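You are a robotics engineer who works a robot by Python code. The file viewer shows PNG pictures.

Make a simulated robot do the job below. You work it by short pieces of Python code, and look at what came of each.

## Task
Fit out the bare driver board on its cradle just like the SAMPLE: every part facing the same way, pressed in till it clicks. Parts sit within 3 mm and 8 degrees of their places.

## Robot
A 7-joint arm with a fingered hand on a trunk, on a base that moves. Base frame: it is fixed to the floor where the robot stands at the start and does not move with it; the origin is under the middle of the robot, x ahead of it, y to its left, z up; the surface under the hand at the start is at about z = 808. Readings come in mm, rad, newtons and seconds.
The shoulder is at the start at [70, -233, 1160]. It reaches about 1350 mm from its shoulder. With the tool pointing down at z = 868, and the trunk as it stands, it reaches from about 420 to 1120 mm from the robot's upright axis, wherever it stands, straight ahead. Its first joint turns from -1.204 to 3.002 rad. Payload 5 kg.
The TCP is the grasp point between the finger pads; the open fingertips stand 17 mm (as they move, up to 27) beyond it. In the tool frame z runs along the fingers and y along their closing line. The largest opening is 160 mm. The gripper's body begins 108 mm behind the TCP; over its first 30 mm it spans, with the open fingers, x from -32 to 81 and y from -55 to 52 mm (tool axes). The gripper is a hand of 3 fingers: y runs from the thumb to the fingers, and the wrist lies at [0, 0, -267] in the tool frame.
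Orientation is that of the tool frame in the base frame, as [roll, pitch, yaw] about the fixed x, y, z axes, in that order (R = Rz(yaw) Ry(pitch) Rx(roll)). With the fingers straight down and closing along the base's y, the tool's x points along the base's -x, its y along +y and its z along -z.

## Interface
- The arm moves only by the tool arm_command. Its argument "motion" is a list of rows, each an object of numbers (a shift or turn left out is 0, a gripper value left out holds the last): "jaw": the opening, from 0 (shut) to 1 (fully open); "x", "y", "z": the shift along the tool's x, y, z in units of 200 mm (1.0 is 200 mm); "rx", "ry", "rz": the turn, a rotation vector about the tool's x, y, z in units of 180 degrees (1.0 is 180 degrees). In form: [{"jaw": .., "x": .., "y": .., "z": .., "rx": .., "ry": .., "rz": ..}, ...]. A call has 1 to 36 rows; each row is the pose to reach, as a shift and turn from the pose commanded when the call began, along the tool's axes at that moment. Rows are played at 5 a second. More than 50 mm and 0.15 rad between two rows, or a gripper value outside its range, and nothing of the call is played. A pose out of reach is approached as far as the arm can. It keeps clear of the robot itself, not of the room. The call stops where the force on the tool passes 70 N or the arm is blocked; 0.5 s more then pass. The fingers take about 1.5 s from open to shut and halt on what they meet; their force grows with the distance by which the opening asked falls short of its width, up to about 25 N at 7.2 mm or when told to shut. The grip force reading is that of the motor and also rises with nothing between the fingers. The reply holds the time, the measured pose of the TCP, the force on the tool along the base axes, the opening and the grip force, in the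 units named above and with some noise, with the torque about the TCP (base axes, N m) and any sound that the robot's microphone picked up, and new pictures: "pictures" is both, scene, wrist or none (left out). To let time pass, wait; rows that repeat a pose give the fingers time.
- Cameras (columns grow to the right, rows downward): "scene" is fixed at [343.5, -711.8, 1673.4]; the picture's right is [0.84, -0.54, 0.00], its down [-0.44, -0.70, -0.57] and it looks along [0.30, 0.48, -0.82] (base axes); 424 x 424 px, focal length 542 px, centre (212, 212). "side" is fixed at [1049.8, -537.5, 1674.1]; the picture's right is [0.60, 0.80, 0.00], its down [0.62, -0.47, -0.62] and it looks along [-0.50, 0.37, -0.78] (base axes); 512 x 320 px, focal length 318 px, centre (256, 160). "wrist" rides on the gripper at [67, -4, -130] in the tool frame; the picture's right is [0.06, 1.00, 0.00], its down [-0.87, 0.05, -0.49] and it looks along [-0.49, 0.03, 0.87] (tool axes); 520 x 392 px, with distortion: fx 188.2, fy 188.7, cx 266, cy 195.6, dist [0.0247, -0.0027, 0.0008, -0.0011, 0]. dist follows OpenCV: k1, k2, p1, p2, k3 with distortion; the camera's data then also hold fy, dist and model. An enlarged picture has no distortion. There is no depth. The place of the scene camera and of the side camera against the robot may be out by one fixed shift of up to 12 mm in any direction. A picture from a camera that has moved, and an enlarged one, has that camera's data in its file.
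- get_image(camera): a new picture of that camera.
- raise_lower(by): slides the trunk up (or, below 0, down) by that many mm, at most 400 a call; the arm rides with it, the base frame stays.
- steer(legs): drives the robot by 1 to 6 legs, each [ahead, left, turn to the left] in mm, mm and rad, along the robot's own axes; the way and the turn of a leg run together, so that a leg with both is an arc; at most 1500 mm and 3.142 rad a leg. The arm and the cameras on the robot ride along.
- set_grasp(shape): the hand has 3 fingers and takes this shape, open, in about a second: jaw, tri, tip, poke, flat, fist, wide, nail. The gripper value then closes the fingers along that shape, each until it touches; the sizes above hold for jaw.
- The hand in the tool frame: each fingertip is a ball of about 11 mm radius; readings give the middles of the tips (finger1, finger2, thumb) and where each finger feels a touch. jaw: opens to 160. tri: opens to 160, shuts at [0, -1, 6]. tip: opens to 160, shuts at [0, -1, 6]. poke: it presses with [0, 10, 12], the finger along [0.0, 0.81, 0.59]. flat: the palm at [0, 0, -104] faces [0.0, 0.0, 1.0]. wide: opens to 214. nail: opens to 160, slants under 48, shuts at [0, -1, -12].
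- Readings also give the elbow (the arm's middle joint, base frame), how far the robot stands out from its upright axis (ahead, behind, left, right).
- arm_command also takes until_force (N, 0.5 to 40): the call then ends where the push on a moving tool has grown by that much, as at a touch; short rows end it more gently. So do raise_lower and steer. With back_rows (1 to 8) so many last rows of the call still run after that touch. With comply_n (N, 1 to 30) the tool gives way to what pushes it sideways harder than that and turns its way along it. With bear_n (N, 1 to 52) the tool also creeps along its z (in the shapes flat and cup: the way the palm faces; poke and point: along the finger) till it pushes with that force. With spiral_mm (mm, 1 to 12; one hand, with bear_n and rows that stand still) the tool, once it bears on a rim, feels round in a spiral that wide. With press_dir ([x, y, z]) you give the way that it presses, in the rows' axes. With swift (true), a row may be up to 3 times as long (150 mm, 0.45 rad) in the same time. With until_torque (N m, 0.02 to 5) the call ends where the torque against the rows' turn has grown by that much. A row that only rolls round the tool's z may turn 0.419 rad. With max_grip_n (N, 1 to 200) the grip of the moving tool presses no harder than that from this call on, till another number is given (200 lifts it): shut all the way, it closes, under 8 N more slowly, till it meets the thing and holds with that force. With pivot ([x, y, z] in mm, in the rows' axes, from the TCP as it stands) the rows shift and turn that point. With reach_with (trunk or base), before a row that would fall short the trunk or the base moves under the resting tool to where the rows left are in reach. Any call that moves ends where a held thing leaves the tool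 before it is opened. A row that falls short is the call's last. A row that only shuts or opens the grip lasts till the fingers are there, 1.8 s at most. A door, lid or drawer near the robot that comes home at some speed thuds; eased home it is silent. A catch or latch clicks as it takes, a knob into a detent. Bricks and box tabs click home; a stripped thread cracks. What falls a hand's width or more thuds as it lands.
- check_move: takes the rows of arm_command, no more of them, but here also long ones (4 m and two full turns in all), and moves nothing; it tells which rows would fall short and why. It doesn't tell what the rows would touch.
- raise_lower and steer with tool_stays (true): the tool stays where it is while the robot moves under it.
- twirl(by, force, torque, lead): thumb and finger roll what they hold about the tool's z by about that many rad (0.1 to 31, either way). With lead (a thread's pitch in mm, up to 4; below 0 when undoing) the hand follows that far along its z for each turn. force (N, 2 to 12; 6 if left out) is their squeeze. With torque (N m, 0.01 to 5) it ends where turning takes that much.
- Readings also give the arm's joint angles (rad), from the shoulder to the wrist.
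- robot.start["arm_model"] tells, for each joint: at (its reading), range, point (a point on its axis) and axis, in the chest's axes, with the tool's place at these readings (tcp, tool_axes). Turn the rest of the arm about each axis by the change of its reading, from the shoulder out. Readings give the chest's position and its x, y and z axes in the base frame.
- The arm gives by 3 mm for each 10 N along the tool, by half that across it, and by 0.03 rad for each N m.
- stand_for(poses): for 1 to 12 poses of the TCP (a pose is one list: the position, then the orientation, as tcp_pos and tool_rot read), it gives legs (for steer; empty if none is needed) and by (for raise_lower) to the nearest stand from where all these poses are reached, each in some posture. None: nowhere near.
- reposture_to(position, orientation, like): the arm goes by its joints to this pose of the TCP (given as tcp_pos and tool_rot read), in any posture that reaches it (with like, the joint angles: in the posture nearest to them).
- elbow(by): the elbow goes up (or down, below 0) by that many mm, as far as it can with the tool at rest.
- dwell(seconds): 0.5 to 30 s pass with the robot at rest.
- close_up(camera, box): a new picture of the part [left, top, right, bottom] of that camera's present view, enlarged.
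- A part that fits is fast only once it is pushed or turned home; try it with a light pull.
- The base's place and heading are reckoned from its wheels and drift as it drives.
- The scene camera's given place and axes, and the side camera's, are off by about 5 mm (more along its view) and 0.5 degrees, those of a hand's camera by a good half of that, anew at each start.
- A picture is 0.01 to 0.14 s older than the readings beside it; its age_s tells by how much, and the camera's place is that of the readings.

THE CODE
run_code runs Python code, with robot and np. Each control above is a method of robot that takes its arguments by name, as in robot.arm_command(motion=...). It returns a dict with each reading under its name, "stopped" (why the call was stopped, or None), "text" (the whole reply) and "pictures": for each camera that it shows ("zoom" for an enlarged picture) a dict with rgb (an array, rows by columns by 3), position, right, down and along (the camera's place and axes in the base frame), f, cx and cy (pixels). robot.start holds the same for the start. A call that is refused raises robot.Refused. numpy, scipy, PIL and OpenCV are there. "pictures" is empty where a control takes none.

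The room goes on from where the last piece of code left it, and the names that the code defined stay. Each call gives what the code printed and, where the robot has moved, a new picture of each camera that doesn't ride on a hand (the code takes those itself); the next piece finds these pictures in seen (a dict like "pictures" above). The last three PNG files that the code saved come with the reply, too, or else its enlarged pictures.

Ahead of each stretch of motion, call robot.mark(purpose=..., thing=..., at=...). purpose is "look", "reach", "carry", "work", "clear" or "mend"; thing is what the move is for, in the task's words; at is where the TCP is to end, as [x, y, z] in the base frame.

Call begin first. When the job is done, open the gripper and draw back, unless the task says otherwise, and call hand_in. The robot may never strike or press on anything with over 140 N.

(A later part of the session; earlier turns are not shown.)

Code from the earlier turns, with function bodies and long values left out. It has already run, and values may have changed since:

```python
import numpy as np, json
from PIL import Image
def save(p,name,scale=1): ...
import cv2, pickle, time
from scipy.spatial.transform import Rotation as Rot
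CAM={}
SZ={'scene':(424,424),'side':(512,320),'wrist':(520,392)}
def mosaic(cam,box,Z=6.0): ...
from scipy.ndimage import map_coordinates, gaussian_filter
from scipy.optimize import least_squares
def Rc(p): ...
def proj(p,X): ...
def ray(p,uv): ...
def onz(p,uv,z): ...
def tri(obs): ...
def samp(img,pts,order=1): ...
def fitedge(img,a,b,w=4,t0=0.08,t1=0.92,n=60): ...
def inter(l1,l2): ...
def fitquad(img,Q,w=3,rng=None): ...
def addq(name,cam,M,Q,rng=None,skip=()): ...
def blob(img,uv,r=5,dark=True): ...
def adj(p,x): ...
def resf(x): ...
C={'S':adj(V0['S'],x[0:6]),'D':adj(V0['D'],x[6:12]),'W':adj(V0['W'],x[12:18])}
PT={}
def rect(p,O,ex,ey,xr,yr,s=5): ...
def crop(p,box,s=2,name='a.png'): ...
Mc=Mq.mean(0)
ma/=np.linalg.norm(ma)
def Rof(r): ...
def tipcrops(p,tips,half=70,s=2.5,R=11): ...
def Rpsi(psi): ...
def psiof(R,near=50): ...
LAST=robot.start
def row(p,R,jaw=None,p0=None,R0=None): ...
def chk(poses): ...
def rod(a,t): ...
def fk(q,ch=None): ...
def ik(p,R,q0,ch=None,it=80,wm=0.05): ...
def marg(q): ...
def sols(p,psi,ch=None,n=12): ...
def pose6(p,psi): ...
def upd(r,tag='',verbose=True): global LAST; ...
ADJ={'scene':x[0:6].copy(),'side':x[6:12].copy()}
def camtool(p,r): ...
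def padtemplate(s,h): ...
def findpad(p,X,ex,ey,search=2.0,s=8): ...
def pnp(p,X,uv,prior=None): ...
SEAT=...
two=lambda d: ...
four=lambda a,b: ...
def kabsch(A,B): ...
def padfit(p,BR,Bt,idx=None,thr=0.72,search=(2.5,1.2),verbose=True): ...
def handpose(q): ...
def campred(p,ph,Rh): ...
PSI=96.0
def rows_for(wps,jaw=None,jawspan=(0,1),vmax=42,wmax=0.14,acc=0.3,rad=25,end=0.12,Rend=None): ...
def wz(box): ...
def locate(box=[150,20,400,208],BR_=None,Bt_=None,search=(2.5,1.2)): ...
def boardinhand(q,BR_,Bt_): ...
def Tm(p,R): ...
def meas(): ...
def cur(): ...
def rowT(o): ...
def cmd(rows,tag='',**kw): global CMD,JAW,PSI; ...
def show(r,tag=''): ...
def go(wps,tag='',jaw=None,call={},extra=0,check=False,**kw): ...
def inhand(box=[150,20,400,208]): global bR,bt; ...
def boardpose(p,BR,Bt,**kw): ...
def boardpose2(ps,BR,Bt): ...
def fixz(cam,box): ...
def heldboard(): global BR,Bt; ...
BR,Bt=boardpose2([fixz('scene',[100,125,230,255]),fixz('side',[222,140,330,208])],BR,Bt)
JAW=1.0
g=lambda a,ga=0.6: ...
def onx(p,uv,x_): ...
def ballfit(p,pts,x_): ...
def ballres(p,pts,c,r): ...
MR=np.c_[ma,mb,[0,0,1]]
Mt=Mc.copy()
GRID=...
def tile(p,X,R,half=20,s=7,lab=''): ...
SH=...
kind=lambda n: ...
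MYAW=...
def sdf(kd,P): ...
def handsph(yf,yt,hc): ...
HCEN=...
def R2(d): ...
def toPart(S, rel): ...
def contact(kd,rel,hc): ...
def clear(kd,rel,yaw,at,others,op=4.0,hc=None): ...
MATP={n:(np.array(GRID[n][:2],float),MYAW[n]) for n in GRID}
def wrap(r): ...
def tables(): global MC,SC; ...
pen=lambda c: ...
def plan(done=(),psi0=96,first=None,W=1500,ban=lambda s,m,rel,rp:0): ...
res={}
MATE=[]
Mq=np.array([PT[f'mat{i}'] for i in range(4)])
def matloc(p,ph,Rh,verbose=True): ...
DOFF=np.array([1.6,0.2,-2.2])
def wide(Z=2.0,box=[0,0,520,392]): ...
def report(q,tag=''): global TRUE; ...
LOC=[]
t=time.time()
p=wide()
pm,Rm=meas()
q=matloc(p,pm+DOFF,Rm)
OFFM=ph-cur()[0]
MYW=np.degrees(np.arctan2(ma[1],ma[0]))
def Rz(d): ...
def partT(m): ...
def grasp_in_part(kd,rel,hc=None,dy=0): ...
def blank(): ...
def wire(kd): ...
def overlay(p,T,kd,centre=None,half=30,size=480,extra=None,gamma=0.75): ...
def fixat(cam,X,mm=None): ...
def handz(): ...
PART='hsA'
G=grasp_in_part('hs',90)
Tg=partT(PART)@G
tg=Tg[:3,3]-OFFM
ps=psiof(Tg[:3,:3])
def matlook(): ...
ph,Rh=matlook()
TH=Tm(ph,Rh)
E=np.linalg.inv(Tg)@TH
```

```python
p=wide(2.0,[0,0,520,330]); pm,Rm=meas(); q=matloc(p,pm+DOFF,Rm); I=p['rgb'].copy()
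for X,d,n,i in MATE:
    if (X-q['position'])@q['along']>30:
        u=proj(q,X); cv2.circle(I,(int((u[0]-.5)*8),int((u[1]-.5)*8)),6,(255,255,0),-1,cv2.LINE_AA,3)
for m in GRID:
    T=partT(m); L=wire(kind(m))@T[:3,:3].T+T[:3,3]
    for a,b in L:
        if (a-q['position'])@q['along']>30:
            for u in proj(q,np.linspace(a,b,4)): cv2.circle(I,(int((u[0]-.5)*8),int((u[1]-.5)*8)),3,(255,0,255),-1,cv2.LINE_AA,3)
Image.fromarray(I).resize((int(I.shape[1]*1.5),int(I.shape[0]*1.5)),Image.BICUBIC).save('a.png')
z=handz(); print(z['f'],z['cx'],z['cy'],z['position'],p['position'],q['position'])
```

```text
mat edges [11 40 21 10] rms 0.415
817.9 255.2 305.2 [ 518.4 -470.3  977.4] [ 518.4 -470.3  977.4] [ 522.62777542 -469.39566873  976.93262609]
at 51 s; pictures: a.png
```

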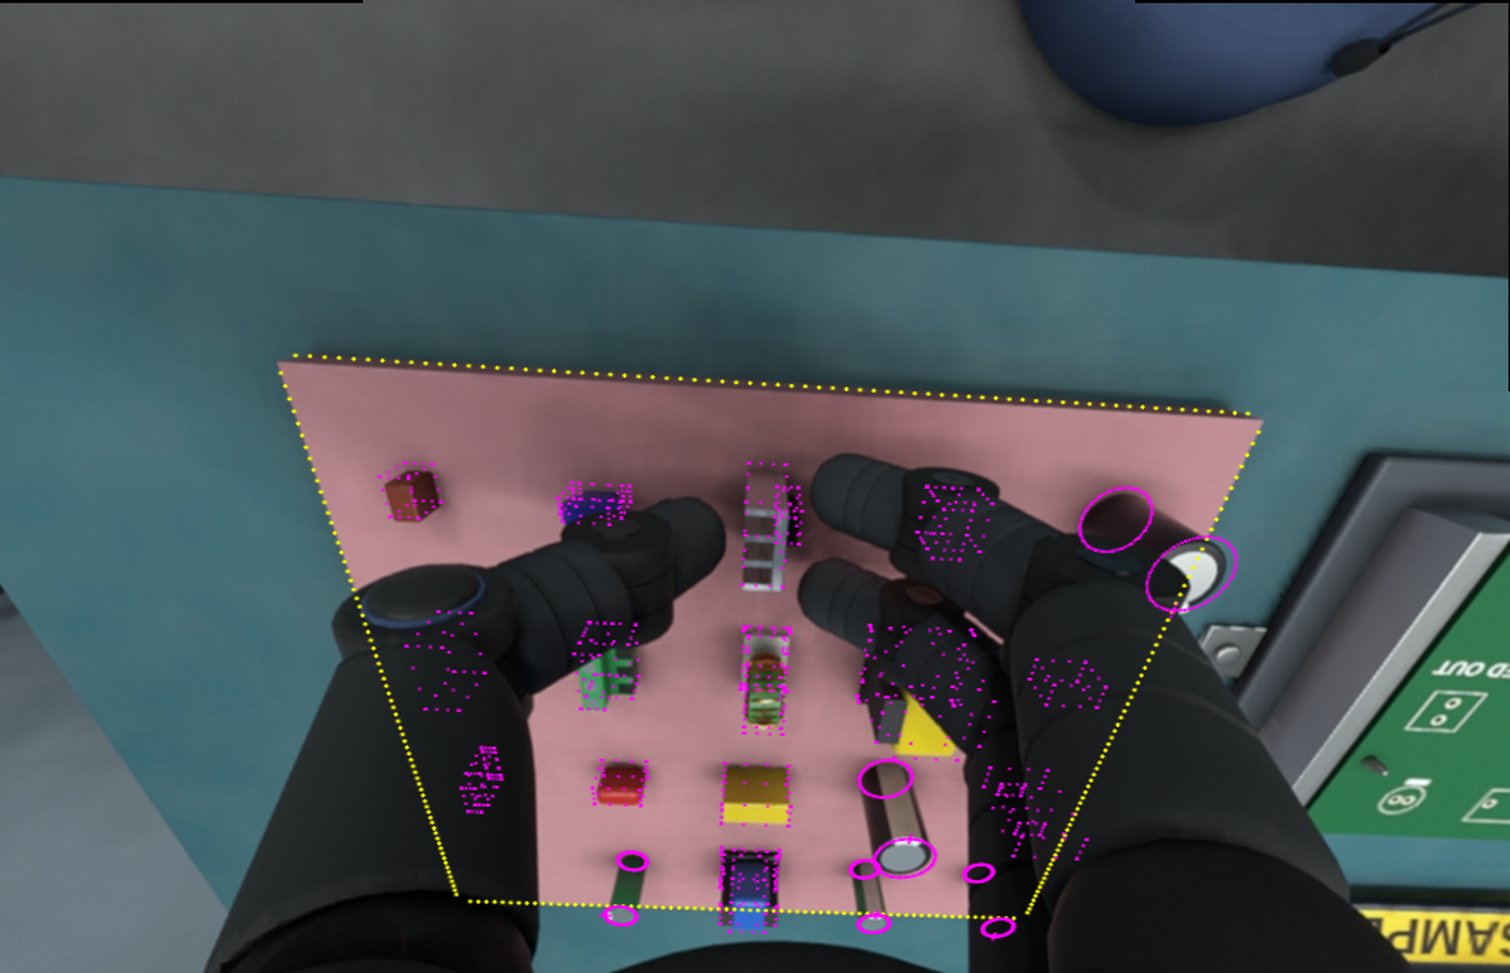

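```python
def matloc(p,ph,Rh,verbose=True):
    img=p['rgb'].astype(np.float32); H,W=img.shape[:2]; q0=campred(p,ph,Rh); q=q0
    for wmm in (6,3):
        obs=[]
        for X,d,n,i in MATE:
            if (X-q['position'])@q['along']<30: continue
            u=proj(q,X); t=proj(q,X+d)-u; t/=np.linalg.norm(t); nn=np.array([-t[1],t[0]]); sc=(proj(q,X+n)-u)@nn; nn*=np.sign(sc); w=max(abs(sc)*wmm,5)
            ss=np.arange(-w,w+.01,0.25); P=u+ss[:,None]*nn
            if P.min()<3 or P[:,0].max()>W-3 or P[:,1].max()>H-3: continue
            c=sum(samp(img,P+k_*t) for k_ in(-1,0,1))/3; v=c[:,0]; ci,co=c[:4].mean(0),c[-4:].mean(0); outside=(q['position']-X)@n>0
            if not(ci[0]-ci[1]>22 and ci[0]>95 and ci[0]-co[0]>35 and (co[0]-co[1]<-14 or (outside and co.sum()>130))): continue
            m=(ci[0]+co[0])/2; cr=np.where((v[:-1]>=m)&(v[1:]<m))[0]
            if len(cr)!=1 or v.min()<co[0]-15: continue
            j=cr[0]; obs.append((X,u+(ss[j]+0.25*(v[j]-m)/(v[j]-v[j+1]))*nn,nn,i))
        X=np.array([o[0] for o in obs]);U=np.array([o[1] for o in obs]);N=np.array([o[2] for o in obs])
        f=lambda x_:np.r_[((proj(adj(q0,x_),X)-U)*N).sum(1)/0.5,x_[:3]/2,x_[3:]/0.004]
        s=least_squares(f,np.zeros(6),loss='soft_l1',x_scale=[1,1,1,.005,.005,.005]); q=adj(q0,s.x)
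    if verbose: print('   mat edges',np.bincount([o[3] for o in obs],minlength=4),'rms',np.sqrt(np.mean(s.fun[:-6]**2)).round(2)*0.5)
    return q
q=matloc(p,pm+DOFF,Rm); LOC.pop(); ph,Rh=report(q)
def offgrasp(ph,Rh):
    E=np.linalg.inv(Tg)@Tm(ph,Rh); print('   hand off the grasp (tool axes)',np.round(E[:3,3],2),np.round(Rot.from_matrix(E[:3,:3]).as_rotvec(),3)); return E
offgrasp(ph,Rh)
Image.fromarray(overlay(campred(z,ph,Rh),partT(PART),'hs')).save('a.png')
```

```text
mat edges [10 40 20 70] rms 0.115
   true [ 585.2 -458.1  845.1] psi 5.95 | true-cmd [ 1.1  0.  -1.8] [ 0.001  0.004 -0.002] | true-read [ 0.5  0.7 -2.4] [ 0. -0.  0.]
   hand off the grasp (tool axes) [ 0.63  0.66 -1.22] [-0.002  0.004  0.002]
at 51 s; pictures: a.png
```

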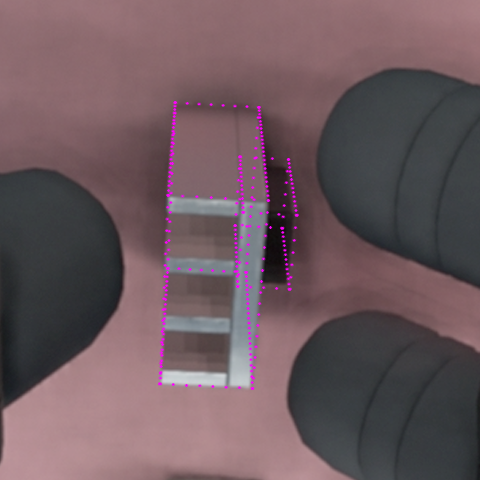

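```python
p0,R0=cur(); TH=Tm(ph,Rh); INH=np.linalg.inv(TH)@partT(PART)
r=cmd([row(p0,R0,0.0)],'close',max_grip_n=15); print(r['fingertips'])
a1=overlay(campred(handz(),np.zeros(3),np.eye(3)),INH,'hs')
robot.mark(purpose='carry',thing='heatsink',at=[649,-114,875])
r=cmd([row(p0+[0,0,d],R0) for d in (3,8,15,22,26)],'lift'); print(r['fingertips'])
a2=overlay(campred(handz(),np.zeros(3),np.eye(3)),INH,'hs')
pm,Rm=meas(); T=Tm(pm+DOFF,Rm)@INH
Image.fromarray(np.hstack([a1,a2,overlay(fixat('side',T[:3,3]),T,'hs')])).save('a.png')
```

```text
[close n=1] t=52.6 p=[584.6, -458.9, 847.1] psi=5.9 tilt=[-0.004, 0.003] F=[0.0, 0.3, 0.9] w=4.3 gf=15.1 stop=None mean force: [0.2, 0.28, 0.17] | touch: [[11.3, 5.0, 5.5], [-12.1, 5.0, 6.1], [0.5, -6.4, 4.8]]
   track [ 0.5 -0.7  0.2] [ 0.003  0.004 -0.002]
[[15.7, 12.9, 7.1], [-15.1, 13.0, 5.4], [-0.2, -14.7, 4.8]]
[lift n=5] t=53.9 p=[585.6, -458.8, 874.4] psi=5.9 tilt=[-0.004, 0.003] F=[0.1, -0.4, 0.8] w=4.4 gf=15.1 stop=None touch: [[12.2, 5.1, 6.4], [-12.6, 5.4, 5.9], [-0.4, -5.5, 5.1]]
   track [ 1.5 -0.6  1.5] [ 0.003  0.004 -0.002]
[[15.7, 12.9, 7.1], [-15.1, 13.0, 5.4], [0.2, -13.6, 4.9]]
at 54 s; pictures: scene, side, a.png
```

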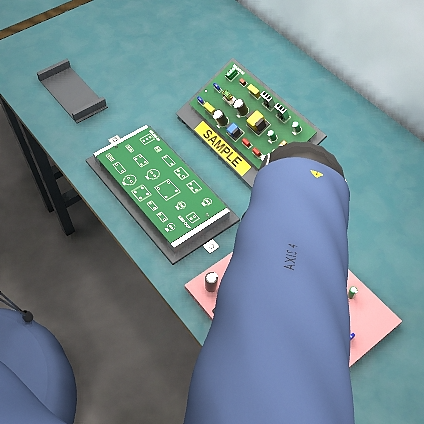

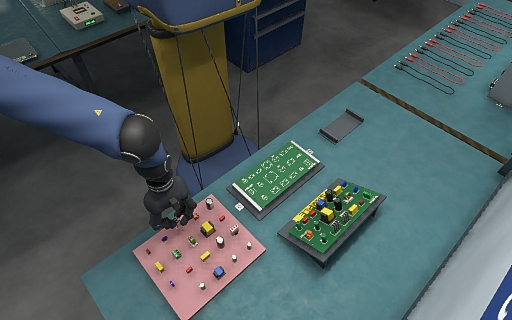

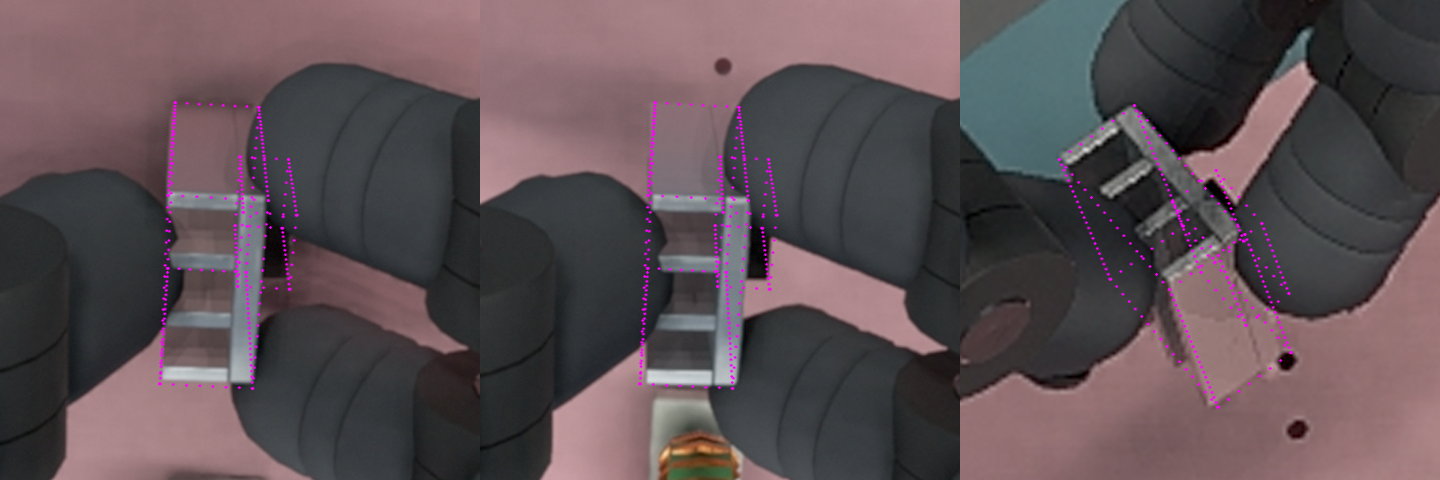

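```python
BT=Tm(Bt,BR); print(BT.round(3))
def seatT(s,h=0): return BT@Tm([*SEAT[s],h],np.eye(3))
SEATN='hs1'; OFFB=np.array([1.5,0,-2.0])
INH[1,3]+=0.3
Tt=seatT(SEATN,10)@np.linalg.inv(INH); tg=Tt[:3,3]-OFFB; ps=psiof(Tt[:3,:3]); print(tg,ps)
p0,R0=cur()
robot.mark(purpose='carry',thing='heatsink',at=[float(v) for v in tg])
r=go([(np.r_[p0[:2],905],PSI),(np.r_[tg[:2],905],ps),(tg,ps)],'carry hs',check=True,rad=[(25,80),(80,25)],Rend=Tt[:3,:3])
def boardlook(verbose=True):
    p=wide(3.0,[130,0,410,330]); pm,Rm=meas(); q,I_,U=padfit(campred(p,pm+DOFF,Rm),BR,Bt,verbose=verbose); return report(q)
ph,Rh=boardlook(); T=Tm(ph,Rh)@INH; E=np.linalg.inv(seatT(SEATN))@T; print('part off its seat',np.round(E[:3,3],2),np.round(Rot.from_matrix(E[:3,:3]).as_rotvec(),3))
def views(T,kd,ph,Rh,extra=None,half=30):
    Image.fromarray(np.hstack([overlay(p_,T,kd,extra=extra,half=half) for p_ in [campred(handz(),ph,Rh),fixat('scene',T[:3,3]),fixat('side',T[:3,3])]])).save('a.png')
views(T,'hs',ph,Rh)
```

```text
[[ 9.95000e-01 -1.04000e-01 -1.00000e-03  6.03953e+02]
 [ 1.04000e-01  9.95000e-01  1.00000e-03 -1.06558e+02]
 [ 1.00000e-03 -2.00000e-03  1.00000e+00  8.30067e+02]
 [ 0.00000e+00  0.00000e+00  0.00000e+00  1.00000e+00]]
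[ 650.85369226 -114.147438    875.35133379] 95.84848943749029
[carry hs n=16] t=57.6 p=[652.9, -114.2, 876.1] psi=95.6 tilt=[0.002, 0.002] F=[0.3, 0.5, -1.0] w=4.4 gf=14.9 stop=None touch: [[11.8, 4.7, 5.9], [-11.7, 5.7, 5.7], [0.3, -5.7, 4.8]]
   track [ 2.  -0.1  0.7] [ 0.008 -0.003 -0.004]
pads 28 rms 0.08 [-0.3089  0.0752 -0.2526 -0.0019  0.0013 -0.0008]
   true [ 654.1 -114.2  873.5] psi 95.56 | true-cmd [ 3.2 -0.  -1.8] [ 0.006 -0.002 -0.005] | true-read [ 1.2  0.  -2.6] [-0.002  0.001 -0.001]
part off its seat [ 1.78 -0.   10.18] [ 0.006 -0.002 -0.005]
at 58 s; pictures: scene, side, a.png
```

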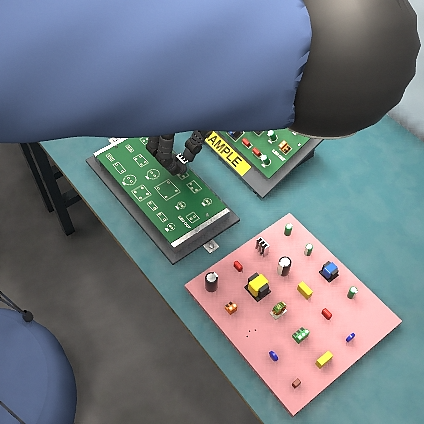

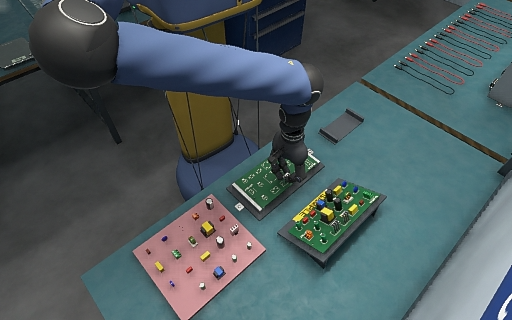

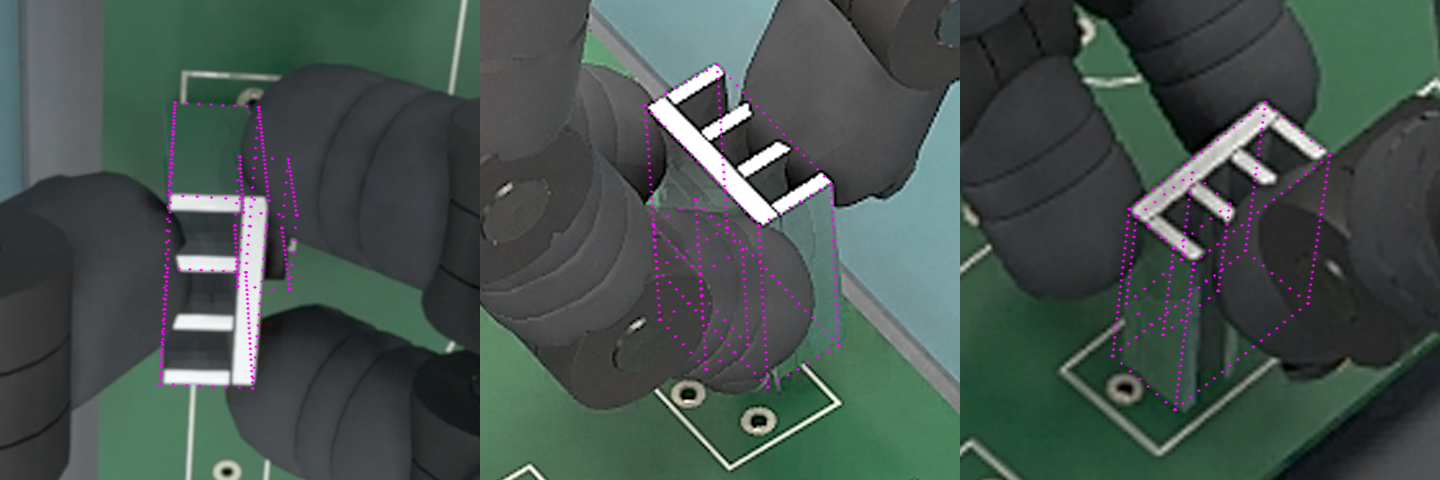

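```python
# primitives: ('b',[a0,a1,b0,b1,z0,z1],round) ; ('c',[r,z0,z1],axis) (axis 2: upright; axis 0: lying along a, [r,half,zc])
PR={'hs':[('b',[-2,9,-12,12,0,32],0)],'yel':[('b',[-5.5,5.5,-13,13,0,20],0.6)],'fuse':[('b',[-4,4,-6,6,0,13],0.8)],'red':[('b',[-4.5,4.5,-9,9,1,14.5],2.6)],
'disc':[('c',[8.75,2.5,9.5],0)],'green':[('b',[-11.5,11.5,-8,0,0,18],0.6),('b',[-11.5,11.5,-8,8,0,10],0.6)],'orange':[('b',[-7.7,7.7,0,8,0,18],0.6),('b',[-7.7,7.7,-8,8,0,10],0.6)],
'sm':[('c',[6.5,0,24.5],2)],'big':[('c',[11,0,35.5],2)],'toroid':[('b',[-8,8,-13,13,0,3],0.4),('c',[12.5,4.5,16],0)],
'trafoY':[('b',[-16,16,-18,18,0,3],0.4),('b',[-9.5,9.5,-17,17,3,29],0.4),('b',[-15,15,-10.5,10.5,3,31],2.6)],'trafoB':[('b',[-12,12,-13,13,0,3],0.4),('b',[-7,7,-12,12,3,22],0.4),('b',[-10.5,10.5,-7.5,7.5,3,24],2.4)]}
def psdf(pr,P):
    t,d,e=pr
    if t=='b':
        lo=np.array(d[0::2])+e; hi=np.array(d[1::2])-e; D=np.maximum(lo-P,P-hi); return np.linalg.norm(np.maximum(D,0),axis=-1)+np.minimum(D.max(-1),0)-e
    if e==2: D=np.stack([np.hypot(P[...,0],P[...,1])-d[0],np.maximum(d[1]-P[...,2],P[...,2]-d[2])],-1)
    else: D=np.stack([np.hypot(P[...,1],P[...,2]-d[2])-d[0],np.abs(P[...,0])-d[1]],-1)
    return np.linalg.norm(np.maximum(D,0),axis=-1)+np.minimum(D.max(-1),0)
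def pedges(prs,c,nb=10):
    """edge points, tangents and flags for a camera at c (part frame); fixed count for fixed primitives"""
    Xs=[];Ts=[];Vs=[]
    for t,d,e in prs:
        if t=='b':
            lo=np.array(d[0::2],float)+e; hi=np.array(d[1::2],float)-e
            for ax in range(3):
                i,j=[(1,2),(0,2),(0,1)][ax]
                for si in(-1,1):
                    for sj in(-1,1):
                        X=np.zeros((nb,3)); X[:,ax]=lo[ax]+(hi[ax]-lo[ax])*(np.arange(nb)+.5)/nb; X[:,i]=hi[i] if si>0 else lo[i]; X[:,j]=hi[j] if sj>0 else lo[j]
                        T=np.eye(3)[ax]; v=c-X; fi=v[:,i]*si>0; fj=v[:,j]*sj>0; o=np.zeros(3); o[i]=si; o[j]=sj
                        n=np.cross(T,v); n/=np.linalg.norm(n,axis=1)[:,None]; n*=np.sign(n@o+1e-9)[:,None]; sil=fi!=fj
                        Xs.append(X+np.where(sil[:,None],n,o/2**.5)*e); Ts.append(np.tile(T,(nb,1))); Vs.append(sil|(fi&fj&(e<1)))
        else:
            if e==2: ax=np.array([0,0,1.]); u=np.array([1.,0,0]); ends=[np.array([0,0,d[1]]),np.array([0,0,d[2]])]
            else: ax=np.array([1.,0,0]); u=np.array([0,1.,0]); ends=[np.array([-d[1],0,d[2]]),np.array([d[1],0,d[2]])]
            w=np.cross(ax,u); an=np.arange(40)/40*2*np.pi; N=np.cos(an)[:,None]*u+np.sin(an)[:,None]*w
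            for sg,E in zip((-1,1),ends):
                X=E+d[0]*N; Xs.append(X); Ts.append(np.cross(ax,N)); Vs.append((((c-X)@ax*sg)>0)|(((c-X)*N).sum(1)>0))
            v=c-ends[0]; v=v-ax*(v@ax); D=np.linalg.norm(v); v/=max(D,1e-6); ca=min(d[0]/max(D,1e-6),1)
            for sg in(-1,1):
                n=v*ca+sg*np.cross(ax,v)*np.sqrt(1-ca*ca); X=ends[0]+(ends[1]-ends[0])*((np.arange(nb+4)+.5)/(nb+4))[:,None]+d[0]*n; Xs.append(X); Ts.append(np.tile(ax,(nb+4,1))); Vs.append(np.full(nb+4,ca<1))
    return np.vstack(Xs),np.vstack(Ts),np.concatenate(Vs)
def visible(prs,c,X,occ=None):
    v=c-X; L=np.linalg.norm(v,axis=1); v=v/L[:,None]; P=X[:,None]+v[:,None]*np.arange(0.5,45,1.0)[None,:,None]
    ok=np.min([psdf(pr,P).min(1) for pr in prs],0)>-0.25
    if len(prs)>1: ok&=np.sort([psdf(pr,X) for pr in prs],0)[0]>-0.3
    if occ is not None:
        dd=occ[None,:,:3]-X[:,None]; t=np.clip((dd*v[:,None]).sum(-1),0,L[:,None]); ok&=(np.linalg.norm(dd-t[...,None]*v[:,None],axis=-1)-occ[None,:,3]).min(1)>0.6
    return ok
def handocc(TH):
    ft=np.array(LAST['fingertips']); S=[]
    for x_,y_,z_ in ft[:2]:
        for a,b,r0,r1 in [((0,0),(19,-18.6),10,11),((19,-18.6),(36,-55),12,13),((36,-55),(36,-105),13,14)]:
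            for t in np.linspace(0,1,8): S.append([x_,y_+a[0]*(1-t)+b[0]*t,z_+a[1]*(1-t)+b[1]*t,r0*(1-t)+r1*t])
    x_,y_,z_=ft[2]
    for a,b,r0,r1 in [((0,0),(-12,-22.7),11.7,14),((-12,-22.7),(-35,-59),14,17),((-35,-59),(-30,-105),17,18)]:
        for t in np.linspace(0,1,8): S.append([x_,y_+a[0]*(1-t)+b[0]*t,z_+a[1]*(1-t)+b[1]*t,r0*(1-t)+r1*t])
    S+=[[0,y_,-135,33] for y_ in(-25,0,25)]; S=np.array(S); return np.c_[S[:,:3]@TH[:3,:3].T+TH[:3,3],S[:,3]]
def edgeobs(p,T,prs,occ,wmm):
    Ti=np.linalg.inv(T); c=Ti[:3,:3]@p['position']+Ti[:3,3]; X,Tg_,V_=pedges(prs,c)
    idx=np.where(V_)[0]; o=None if occ is None else np.c_[occ[:,:3]@Ti[:3,:3].T+Ti[:3,3],occ[:,3]]; idx=idx[visible(prs,c,X[idx],o)]
    if len(idx)==0: return None
    Xw=X[idx]@T[:3,:3].T+T[:3,3]; u=proj(p,Xw); t=proj(p,Xw+Tg_[idx]@T[:3,:3].T)-u; t/=np.linalg.norm(t,axis=1)[:,None]; n=np.c_[-t[:,1],t[:,0]]
    ppm=p['f']/((T[:3,3]-p['position'])@p['along']); w=max(wmm*ppm,2.0); ss=np.arange(-w-2,w+2.01,0.33); P=u[:,None]+ss[None,:,None]*n[:,None]
    if 'g' not in p: p['g']=(255*(p['rgb']/255.)**0.7).astype(np.float32)
    v=sum(samp(p['g'],P+k_*t[:,None]) for k_ in(-1.2,0,1.2))/3; G=np.linalg.norm(gaussian_filter(v,(0,2.4,0),order=(0,1,0),mode='nearest'),axis=-1)*3
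    pk=np.zeros_like(G,bool); pk[:,1:-1]=(G[:,1:-1]>=G[:,:-2])&(G[:,1:-1]>G[:,2:]); sc=np.where(pk&(np.abs(ss)<=w),np.sqrt(G)*np.exp(-0.5*(ss/w*1.2)**2),0); j=np.clip(sc.argmax(1),1,len(ss)-2); k_=np.arange(len(j))
    den=G[k_,j-1]-2*G[k_,j]+G[k_,j+1]; off=ss[j]+0.33*np.clip(0.5*(G[k_,j-1]-G[k_,j+1])/np.where(den<0,den,-1),-1,1)
    H,W=p['rgb'].shape[:2]; ok=(sc.max(1)>0)&(G[k_,j]>2.5)&(u.min(1)>4)&(u[:,0]<W-4)&(u[:,1]<H-4)
    return dict(p=p,c=c,idx=idx[ok],X=X[idx][ok],u=(u+off[:,None]*n)[ok],n=n[ok],ppm=ppm,w=np.minimum(1,G[k_,j]/8)[ok])
def dT(x_,piv): R=Rot.from_rotvec(x_[3:]).as_matrix(); return Tm(x_[:3]+piv-R@piv,R)
def partfit(ps,T0,kd,occ=None,piv=None,sig=(1.5,1.5,1.0,.08,.08,.08),wins=(2.2,1.5,1.0,0.7),verbose=True):
    prs=PR[kd]; piv=np.array([0,0,HCEN[kd]]) if piv is None else piv; x_=np.zeros(6); sig=np.array(sig)
    for wmm in wins:
        T=T0@dT(x_,piv); O=[o for o in (edgeobs(p,T,prs,occ,wmm) for p in ps) if o is not None and len(o['X'])]
        def f(y):
            T=T0@dT(y,piv); return np.concatenate([((proj(o['p'],o['X']@T[:3,:3].T+T[:3,3])-o['u'])*o['n']).sum(1)/o['ppm']/0.25*o['w'] for o in O]+[y/sig])
        s=least_squares(f,x_,loss='cauchy',f_scale=max(1,wmm*1.5),x_scale=sig); x_=s.x
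    T=T0@dT(x_,piv)
    if verbose: print('   fit',[len(o['X']) for o in O],'med',np.round(np.median(np.abs(s.fun[:-6]))*.25,2),'shift',np.round(x_[:3],2),'turn',np.round(np.degrees(x_[3:]),1))
    return T
def dimsfit(ps,T,kd):
    prs=PR[kd]; d0=np.concatenate([pr[1] for pr in prs]).astype(float)
    def mk(d):
        o=[];i=0
        for pr in prs: o.append((pr[0],list(d[i:i+len(pr[1])]),pr[2])); i+=len(pr[1])
        return o
    d=d0.copy()
    for wmm in (1.5,1,0.7):
        O=[o for o in (edgeobs(p,T_,mk(d),None,wmm) and dict(edgeobs(p,T_,mk(d),None,wmm),T=T_) for p in ps for T_ in T) if o]
        f=lambda y:np.concatenate([((proj(o['p'],pedges(mk(y),o['c'])[0][o['idx']]@o['T'][:3,:3].T+o['T'][:3,3])-o['u'])*o['n']).sum(1)/o['ppm']/0.25*o['w'] for o in O]+[(y-d0)/0.7])
        d=least_squares(f,d,loss='cauchy').x
    return mk(np.round(d,1).tolist())
PRF={}
for kd in PR:
    PRF[kd]=dimsfit([C['S'],C['D'],C['W']],[partT(m) for m in GRID if kind(m)==kd],kd); print(kd,[p_[1] for p_ in PRF[kd]])
blank()
```

```text
hs [[-1.9, 8.9, -11.8, 11.8, -0.3, 31.5]]
yel [[-5.4, 5.4, -12.9, 12.9, 0.1, 18.7]]
fuse [[-4.0, 3.9, -5.9, 5.8, 0.1, 13.1]]
red [[-4.3, 4.2, -8.8, 8.8, -0.2, 14.9]]
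disc [[8.7, 2.1, 10.6]]
green [[-11.4, 11.3, -7.9, -0.2, 0.2, 17.8], [-11.3, 11.2, -8.0, 8.1, 0.3, 9.9]]
orange [[-7.4, 7.4, 0.3, 7.8, -0.3, 18.4], [-7.5, 7.5, -7.8, 8.0, 0.0, 9.1]]
sm [[6.4, 0.5, 24.7]]
big [[10.9, 0.5, 34.0]]
toroid [[-7.7, 7.7, -12.5, 12.6, 2.2, 2.4], [11.6, 5.1, 15.8]]
trafoY [[-15.7, 15.6, -17.8, 17.6, -0.1, 0.0], [-9.4, 9.3, -17.0, 16.9, 2.0, 30.0], [-14.9, 14.9, -10.6, 10.8, 4.9, 29.9]]
trafoB [[-11.5, 11.4, -13.3, 13.3, -0.4, -0.3], [-7.2, 7.0, -12.4, 12.4, 4.2, 24.3], [-10.9, 10.7, -8.0, 8.0, 5.0, 24.2]]
at 58 s; pictures: z.png
```

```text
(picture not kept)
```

```python
PR.update({'hs':[('b',[-1.9,8.9,-11.9,11.9,0,31.8],0)],'yel':[('b',[-5.4,5.4,-12.9,12.9,0,19.7],0.6)],'fuse':[('b',[-3.95,3.95,-5.9,5.9,0,13],0.8)],'red':[('b',[-4.3,4.3,-8.8,8.8,0.5,14.9],2.6)],
'disc':[('c',[8.7,2.3,10.5],0)],'green':[('b',[-11.4,11.4,-7.9,-0.1,0,18],0.6),('b',[-11.4,11.4,-8,8,0,9.7],0.6)],'orange':[('b',[-7.5,7.5,0.1,7.9,0,18],0.6),('b',[-7.5,7.5,-8,8,0,9.7],0.6)],
'sm':[('c',[6.4,0.5,24.7],2)],'big':[('c',[10.9,0.5,35.3],2)],'toroid':[('b',[-7.8,7.8,-12.8,12.8,0,2.6],0.4),('c',[12,5,15.8],0)],
'trafoY':[('b',[-15.9,15.9,-17.9,17.9,0,3],0.4),('b',[-9.4,9.4,-17,17,3,30],0.4),('b',[-14.9,14.9,-10.7,10.7,4,31],2.6)],'trafoB':[('b',[-11.8,11.8,-13.3,13.3,0,3],0.4),('b',[-7.1,7.1,-12.4,12.4,3,24],0.4),('b',[-10.8,10.8,-8,8,4,24.5],2.4)]})
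def overlay(p,T,kd,centre=None,half=24,size=400,extra=None,gamma=0.75,occ=None):
    X=T[:3,3]+T[:3,:3]@[0,0,max(s[-1] for s in SH[kd])/2] if centre is None else centre
    uv=proj(p,X); h=p['f']*half/((X-p['position'])@p['along']); sc=size/2/h
    M=np.array([[sc,0,size/2-0.5-(uv[0]-0.5)*sc],[0,sc,size/2-0.5-(uv[1]-0.5)*sc]])
    im=g(cv2.warpAffine(p['rgb'],M,(size,size),flags=cv2.INTER_CUBIC),gamma)
    Ti=np.linalg.inv(T); c=Ti[:3,:3]@p['position']+Ti[:3,3]; E,_,V_=pedges(PR[kd],c); E=E[V_]
    E=E[visible(PR[kd],c,E,None if occ is None else np.c_[occ[:,:3]@Ti[:3,:3].T+Ti[:3,3],occ[:,3]])]
    if kd in('sm','big'): d=PR[kd][0][1]; E=np.vstack([E,[[-d[0]+t,0,d[2]] for t in np.linspace(-1.5,4,8)]])
    for q_ in (proj(p,E@T[:3,:3].T+T[:3,3])-uv)*sc+size/2-0.5: cv2.circle(im,(int(q_[0]*8),int(q_[1]*8)),8,(255,0,255),-1,cv2.LINE_AA,3)
    if extra is not None:
        for q_ in (proj(p,extra)-uv)*sc+size/2-0.5: cv2.circle(im,(int(q_[0]*8),int(q_[1]*8)),14,(255,40,0),-1,cv2.LINE_AA,3)
    return im
ms_=['discA','discB','redB','fuse','orange','green']
Image.fromarray(np.vstack([np.hstack([overlay(C[c],partT(m),kind(m),half=17,size=260) for m in ms_]) for c in 'SD'])).save('b.png')
def measure(kd,ph,Rh,sig=(1.5,1.5,1.0,.08,.08,.08),fixed=('scene','side'),seat=None,**kw):
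    global INH,PS,OCC
    TH=Tm(ph,Rh); T=TH@INH; OCC=handocc(TH); PS=[campred(handz(),ph,Rh)]+[fixat(c,T[:3,3]+[0,0,10]) for c in fixed]
    T=partfit(PS,T,kd,OCC,sig=sig,**kw); INH=np.linalg.inv(TH)@T; ex=None
    if seat:
        E=np.linalg.inv(seatT(seat))@T; print('   part off its seat',np.round(E[:3,3],2),'deg',np.round(np.degrees(Rot.from_matrix(E[:3,:3]).as_rotvec()),1))
    Image.fromarray(np.hstack([overlay(p_,T,kd,occ=OCC,half=26 if kd in('hs','big','trafoY','toroid') else 21) for p_ in PS])).save('a.png'); return T
T=measure('hs',ph,Rh,seat='hs1')
```

```text
fit [56, 50, 56] med 0.09 shift [ 0.09 -0.45  0.59] turn [ 0.4 -1.7  1. ]
   part off its seat [ 2.67 -0.29 10.78] deg [ 0.7 -1.9  0.7]
at 58 s; pictures: b.png, a.png
```

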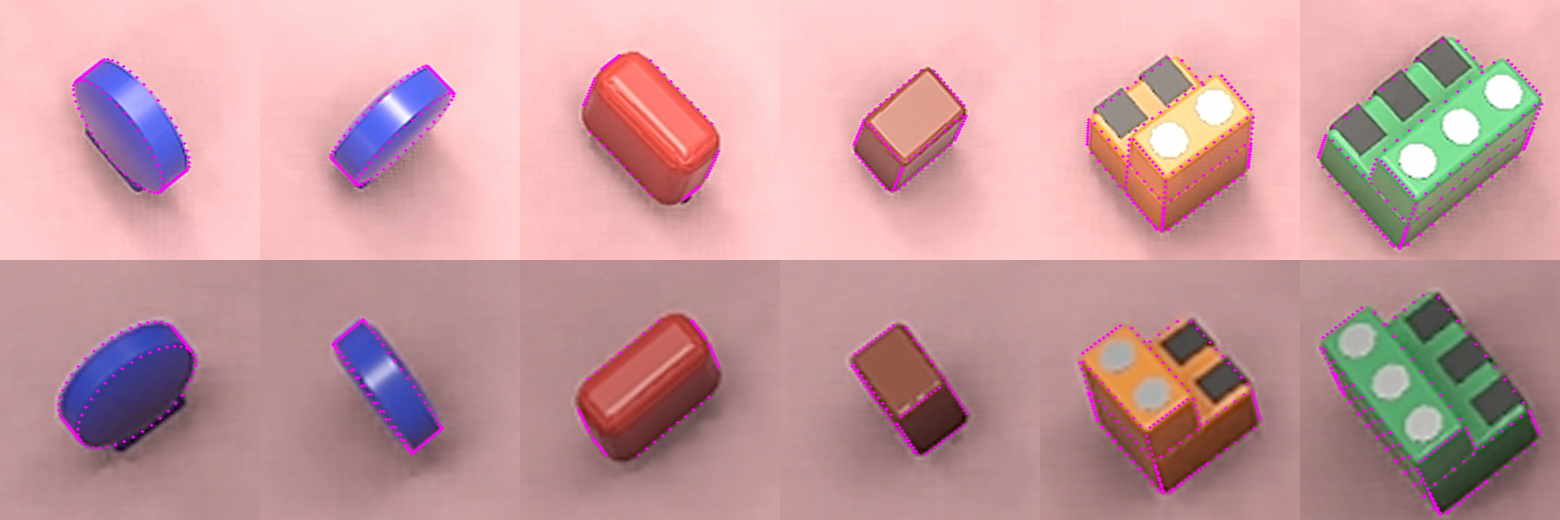

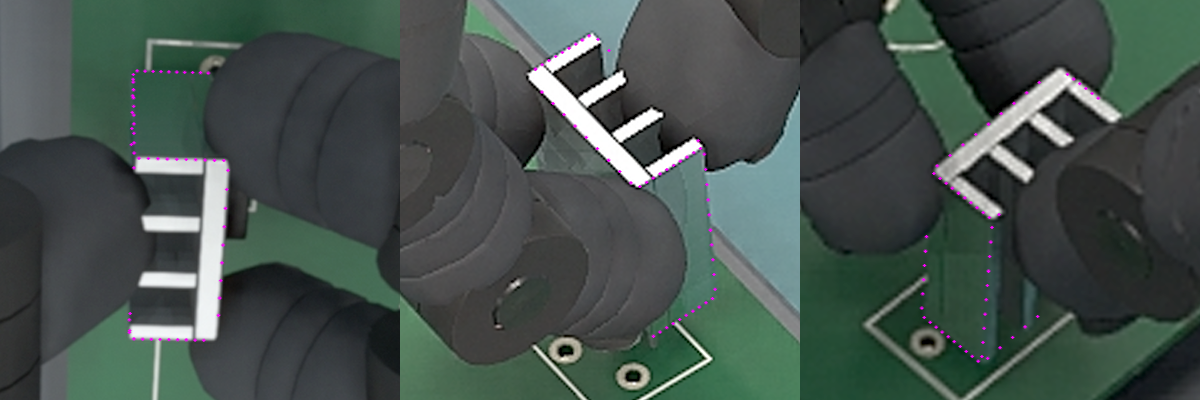

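```python
def target(seat,h,ph,Rh,d=(0,0)):
    Th=BT@Tm([SEAT[seat][0]+d[0],SEAT[seat][1]+d[1],h],np.eye(3))@np.linalg.inv(INH); p0,R0=cur()
    return p0+(Th[:3,3]-ph), Th[:3,:3]@Rh.T@R0
def lerp(pa,Ra,pb,Rb,f): return pa+(pb-pa)*f, Rot.from_rotvec(Rot.from_matrix(Rb@Ra.T).as_rotvec()*f).as_matrix()@Ra
tp,tR=target('hs1',6,ph,Rh); p0,R0=cur()
robot.mark(purpose='carry',thing='heatsink',at=[float(v) for v in tp])
r=cmd([row(*lerp(p0,R0,tp,tR,f)) for f in (0.6,1)],'align')
ph,Rh=boardlook(); T=measure('hs',ph,Rh,seat='hs1')
```

```text
[align n=2] t=58.5 p=[650.2, -113.6, 872.1] psi=95.1 tilt=[-0.027, -0.013] F=[0.3, 0.3, 0.6] w=4.4 gf=15.0 stop=None touch: [[12.1, 4.9, 5.3], [-12.6, 5.0, 6.7], [-0.1, -5.6, 5.1]]
   track [1.  0.1 1.6] [ 0.007 -0.005 -0.001]
pads 29 rms 0.09 [ 7.308e-01 -2.820e-01 -2.477e-01 -2.100e-03  5.000e-04 -8.000e-04]
   true [ 652.5 -114.   869.5] psi 95.02 | true-cmd [ 3.3 -0.3 -1. ] [ 0.005 -0.005 -0.002] | true-read [ 2.3 -0.4 -2.6] [-0.002  0.    -0.001]
   fit [58, 50, 55] med 0.12 shift [-0.14  0.02  0.  ] turn [ 0.2 -1.3 -0.2]
   part off its seat [ 0.62 -0.19  6.87] deg [ 0.2 -1.5 -0. ]
at 59 s; pictures: scene, side, a.png
```

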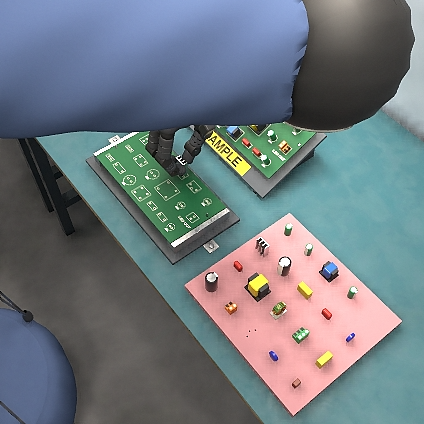

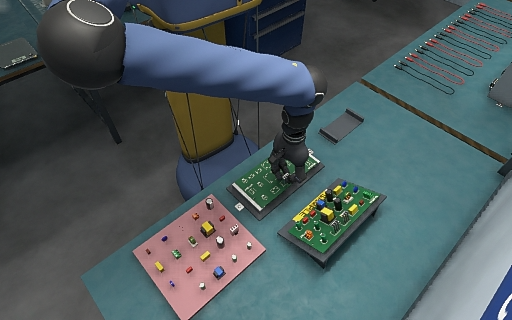

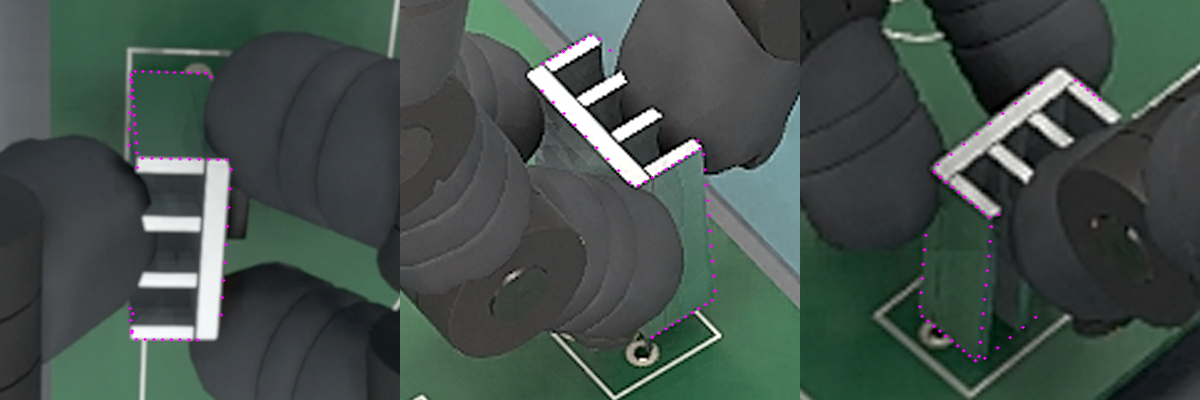

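```python
tp,tR=target('hs1',5,ph,Rh); p0,R0=cur()
robot.mark(purpose='work',thing='heatsink',at=[float(v) for v in tp-[0,0,6]])
r=cmd([row(tp-[0,0,d],tR) for d in (0,1.2,2.4,3.6,4.8,6,7)],'press',until_force=4)
ph,Rh=boardlook(); T=measure('hs',ph,Rh,seat='hs1')
```

```text
[press n=7] t=60.8 p=[650.5, -114.7, 864.2] psi=95.0 tilt=[-0.059, -0.022] F=[-0.7, 0.8, 2.4] w=4.6 gf=15.1 stop=stopped in row 7: the force on the tool changed by as much as was asked; the commanded pose now lies on the row's line, as far along as the tool got touch: [[11.7, 4.7, 6.8], [-12.3, 5.0, 6.1], [0.0, -5.8, 5.3]] | heard: snap | stopped in row 7: the force on the tool changed by as much as was asked; the commanded pose now lies on the row's line, as far along as the tool got
pads 29 rms 0.09 [ 4.1010e-01  1.1778e+00  4.6340e-01 -2.7000e-03 -6.0000e-04 -2.0000e-04]
   true [ 652.6 -113.7  862.3] psi 95.00 | true-cmd [ 2.1  1.  -1.9] [-0.003 -0.001 -0.   ] | true-read [ 2.1  1.  -1.9] [-0.003 -0.001 -0.   ]
   fit [56, 45, 54] med 0.14 shift [ 0.19 -0.36  0.58] turn [-0.6 -1.2  0.5]
   part off its seat [ 0.43 -0.71  0.33] deg [-0.8 -0.9  0.5]
at 61 s; pictures: scene, side, a.png
```

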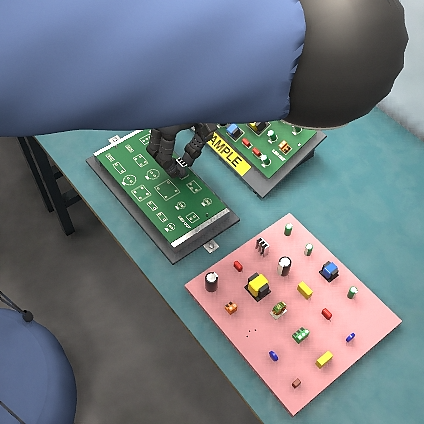

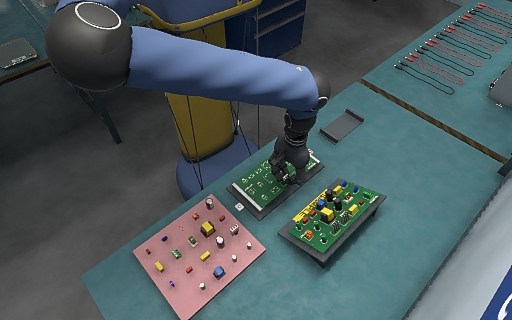

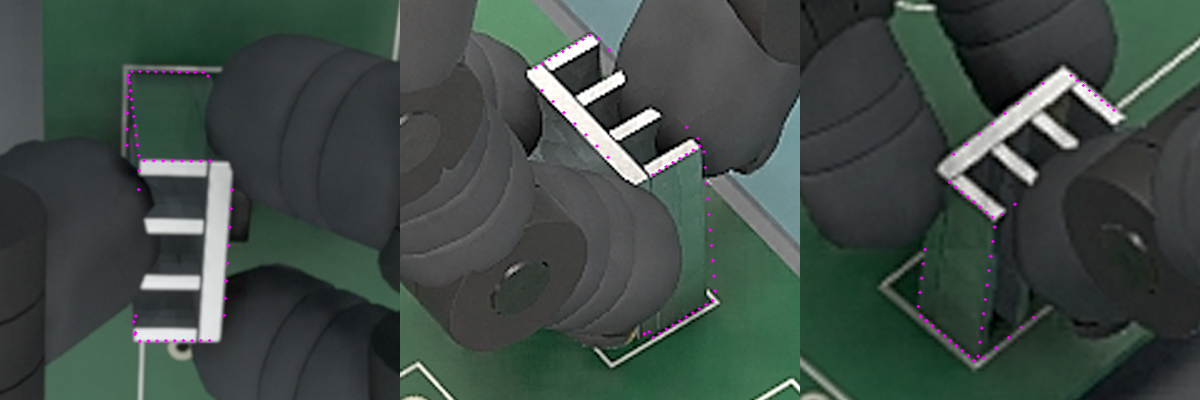

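```python
import re
CMD=Tm(np.r_[tp[:2],864.2],tR)
def cmd(rows,tag='',**kw):
    global CMD,JAW,PSI
    r=robot.arm_command(motion=rows,**kw); upd(r,f'{tag} n={len(rows)}'); n=len(rows); old=CMD.copy()
    if r['stopped']:
        m=re.search(r'row (\d+)',r['stopped']); n=int(m.group(1)) if m else n
        if "row's line" in r['stopped']:
            A=old@(rowT(rows[n-2]) if n>1 else np.eye(4)); B=old@rowT(rows[n-1]); d=B[:3,3]-A[:3,3]; f=(meas()[0]-A[:3,3])@d/max(d@d,1e-9)
            CMD=Tm(A[:3,3]+f*d,lerp(A[:3,3],A[:3,:3],B[:3,3],B[:3,:3],float(np.clip(f,0,1)))[1])
        else: CMD=Tm(*meas())
    elif 'bear_n' in kw or 'comply_n' in kw: CMD=Tm(*meas())
    else: CMD=old@rowT(rows[-1])
    for o in rows[:n]:
        if 'jaw' in o: JAW=o['jaw']
    PSI=psiof(CMD[:3,:3],PSI+np.degrees(-rows[n-1].get('rz',0)*np.pi))
    return r
def show(r,tag=''):
    known={'stopped','text','time_s','tcp_pos','tool_rot','ft_force','wrist_torque','grip_width','finger_force','shape','fingertips','joint angles','elbow','trunk travel left (down, up)','robot x, y, heading','stands out','chest position','chest axes','pictures','arm_model',"joints allow a turn about the tool's z of"}
    extra=[l[:75] for l in r['text'].split('\n') if l.split(':')[0] not in known]
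    print(f"[{tag}] t={r['time_s']} p={r['tcp_pos']} F={r['ft_force']} w={r['grip_width']} gf={r['finger_force']} {' | '.join(extra)}")
p0,R0=cur()
robot.mark(purpose='work',thing='heatsink',at=[float(v) for v in p0+[0,0,2.5]])
r=cmd([row(p0+[0,0,d],R0) for d in (1.2,2.2,2.8,2.8,2.8)],'light pull',until_force=5)
def fixboard():
    return boardpose2([fixz('scene',[100,125,230,255]),fixz('side',[222,140,330,208])],BR,Bt)
R_,t_=fixboard(); print('board rise at the part',(t_+R_@[44,-12,0])-(Bt+BR@[44,-12,0]))
p=wide(3.0,[130,0,410,330]); pm,Rm=meas(); q,I_,U=padfit(campred(p,pm+DOFF,Rm),R_,t_); ph,Rh=report(q); T=measure('hs',ph,Rh); E=np.linalg.inv(Tm(t_,R_)@Tm([44,-12,0],np.eye(3)))@T; print(E[:3,3])
```

```text
[light pull n=5] t=61.9 p=[651.5, -114.9, 866.4] F=[-0.4, 1.3, -0.8] w=4.7 gf=14.9 mean force: [-0.04, 1.36, -1.58] | touch: [[12.3, 4.3, 5.5], [-12.6, 5.1, 5.1], [-0.1, -6.3, 4.9]]
pads 39 rms 0.05 [ 1.21575e+01  2.78420e+00  4.77770e+00 -4.40000e-03  1.23000e-02
  3.10000e-03]
pads 22 rms 0.03 [ 1.1313e+01  4.8745e+00 -4.3613e+00 -4.4000e-03  1.1800e-02  2.9000e-03]
board [ 603.95 -106.57  831.29] 5.76 [-0.0138 -0.0028  0.9999] rms 0.05
board rise at the part [-0.02633739 -0.15764711  1.76378049]
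pads 29 rms 0.09 [-1.0840e+00  1.0735e+00  3.9800e-01 -2.9000e-03 -1.3000e-03 -2.0000e-04]
   true [ 652.2 -114.   864.4] psi 95.01 | true-cmd [ 2.8 -0.6 -2.6] [ 0.001 -0.    -0.003] | true-read [ 0.7  0.9 -2. ] [-0.003 -0.001 -0.   ]
   fit [55, 48, 54] med 0.11 shift [ 0.11  0.17 -0.61] turn [ 0.2 -0.4 -0.3]
[ 0.42150698 -0.60044679  0.05642969]
at 62 s; pictures: scene, side, a.png
```

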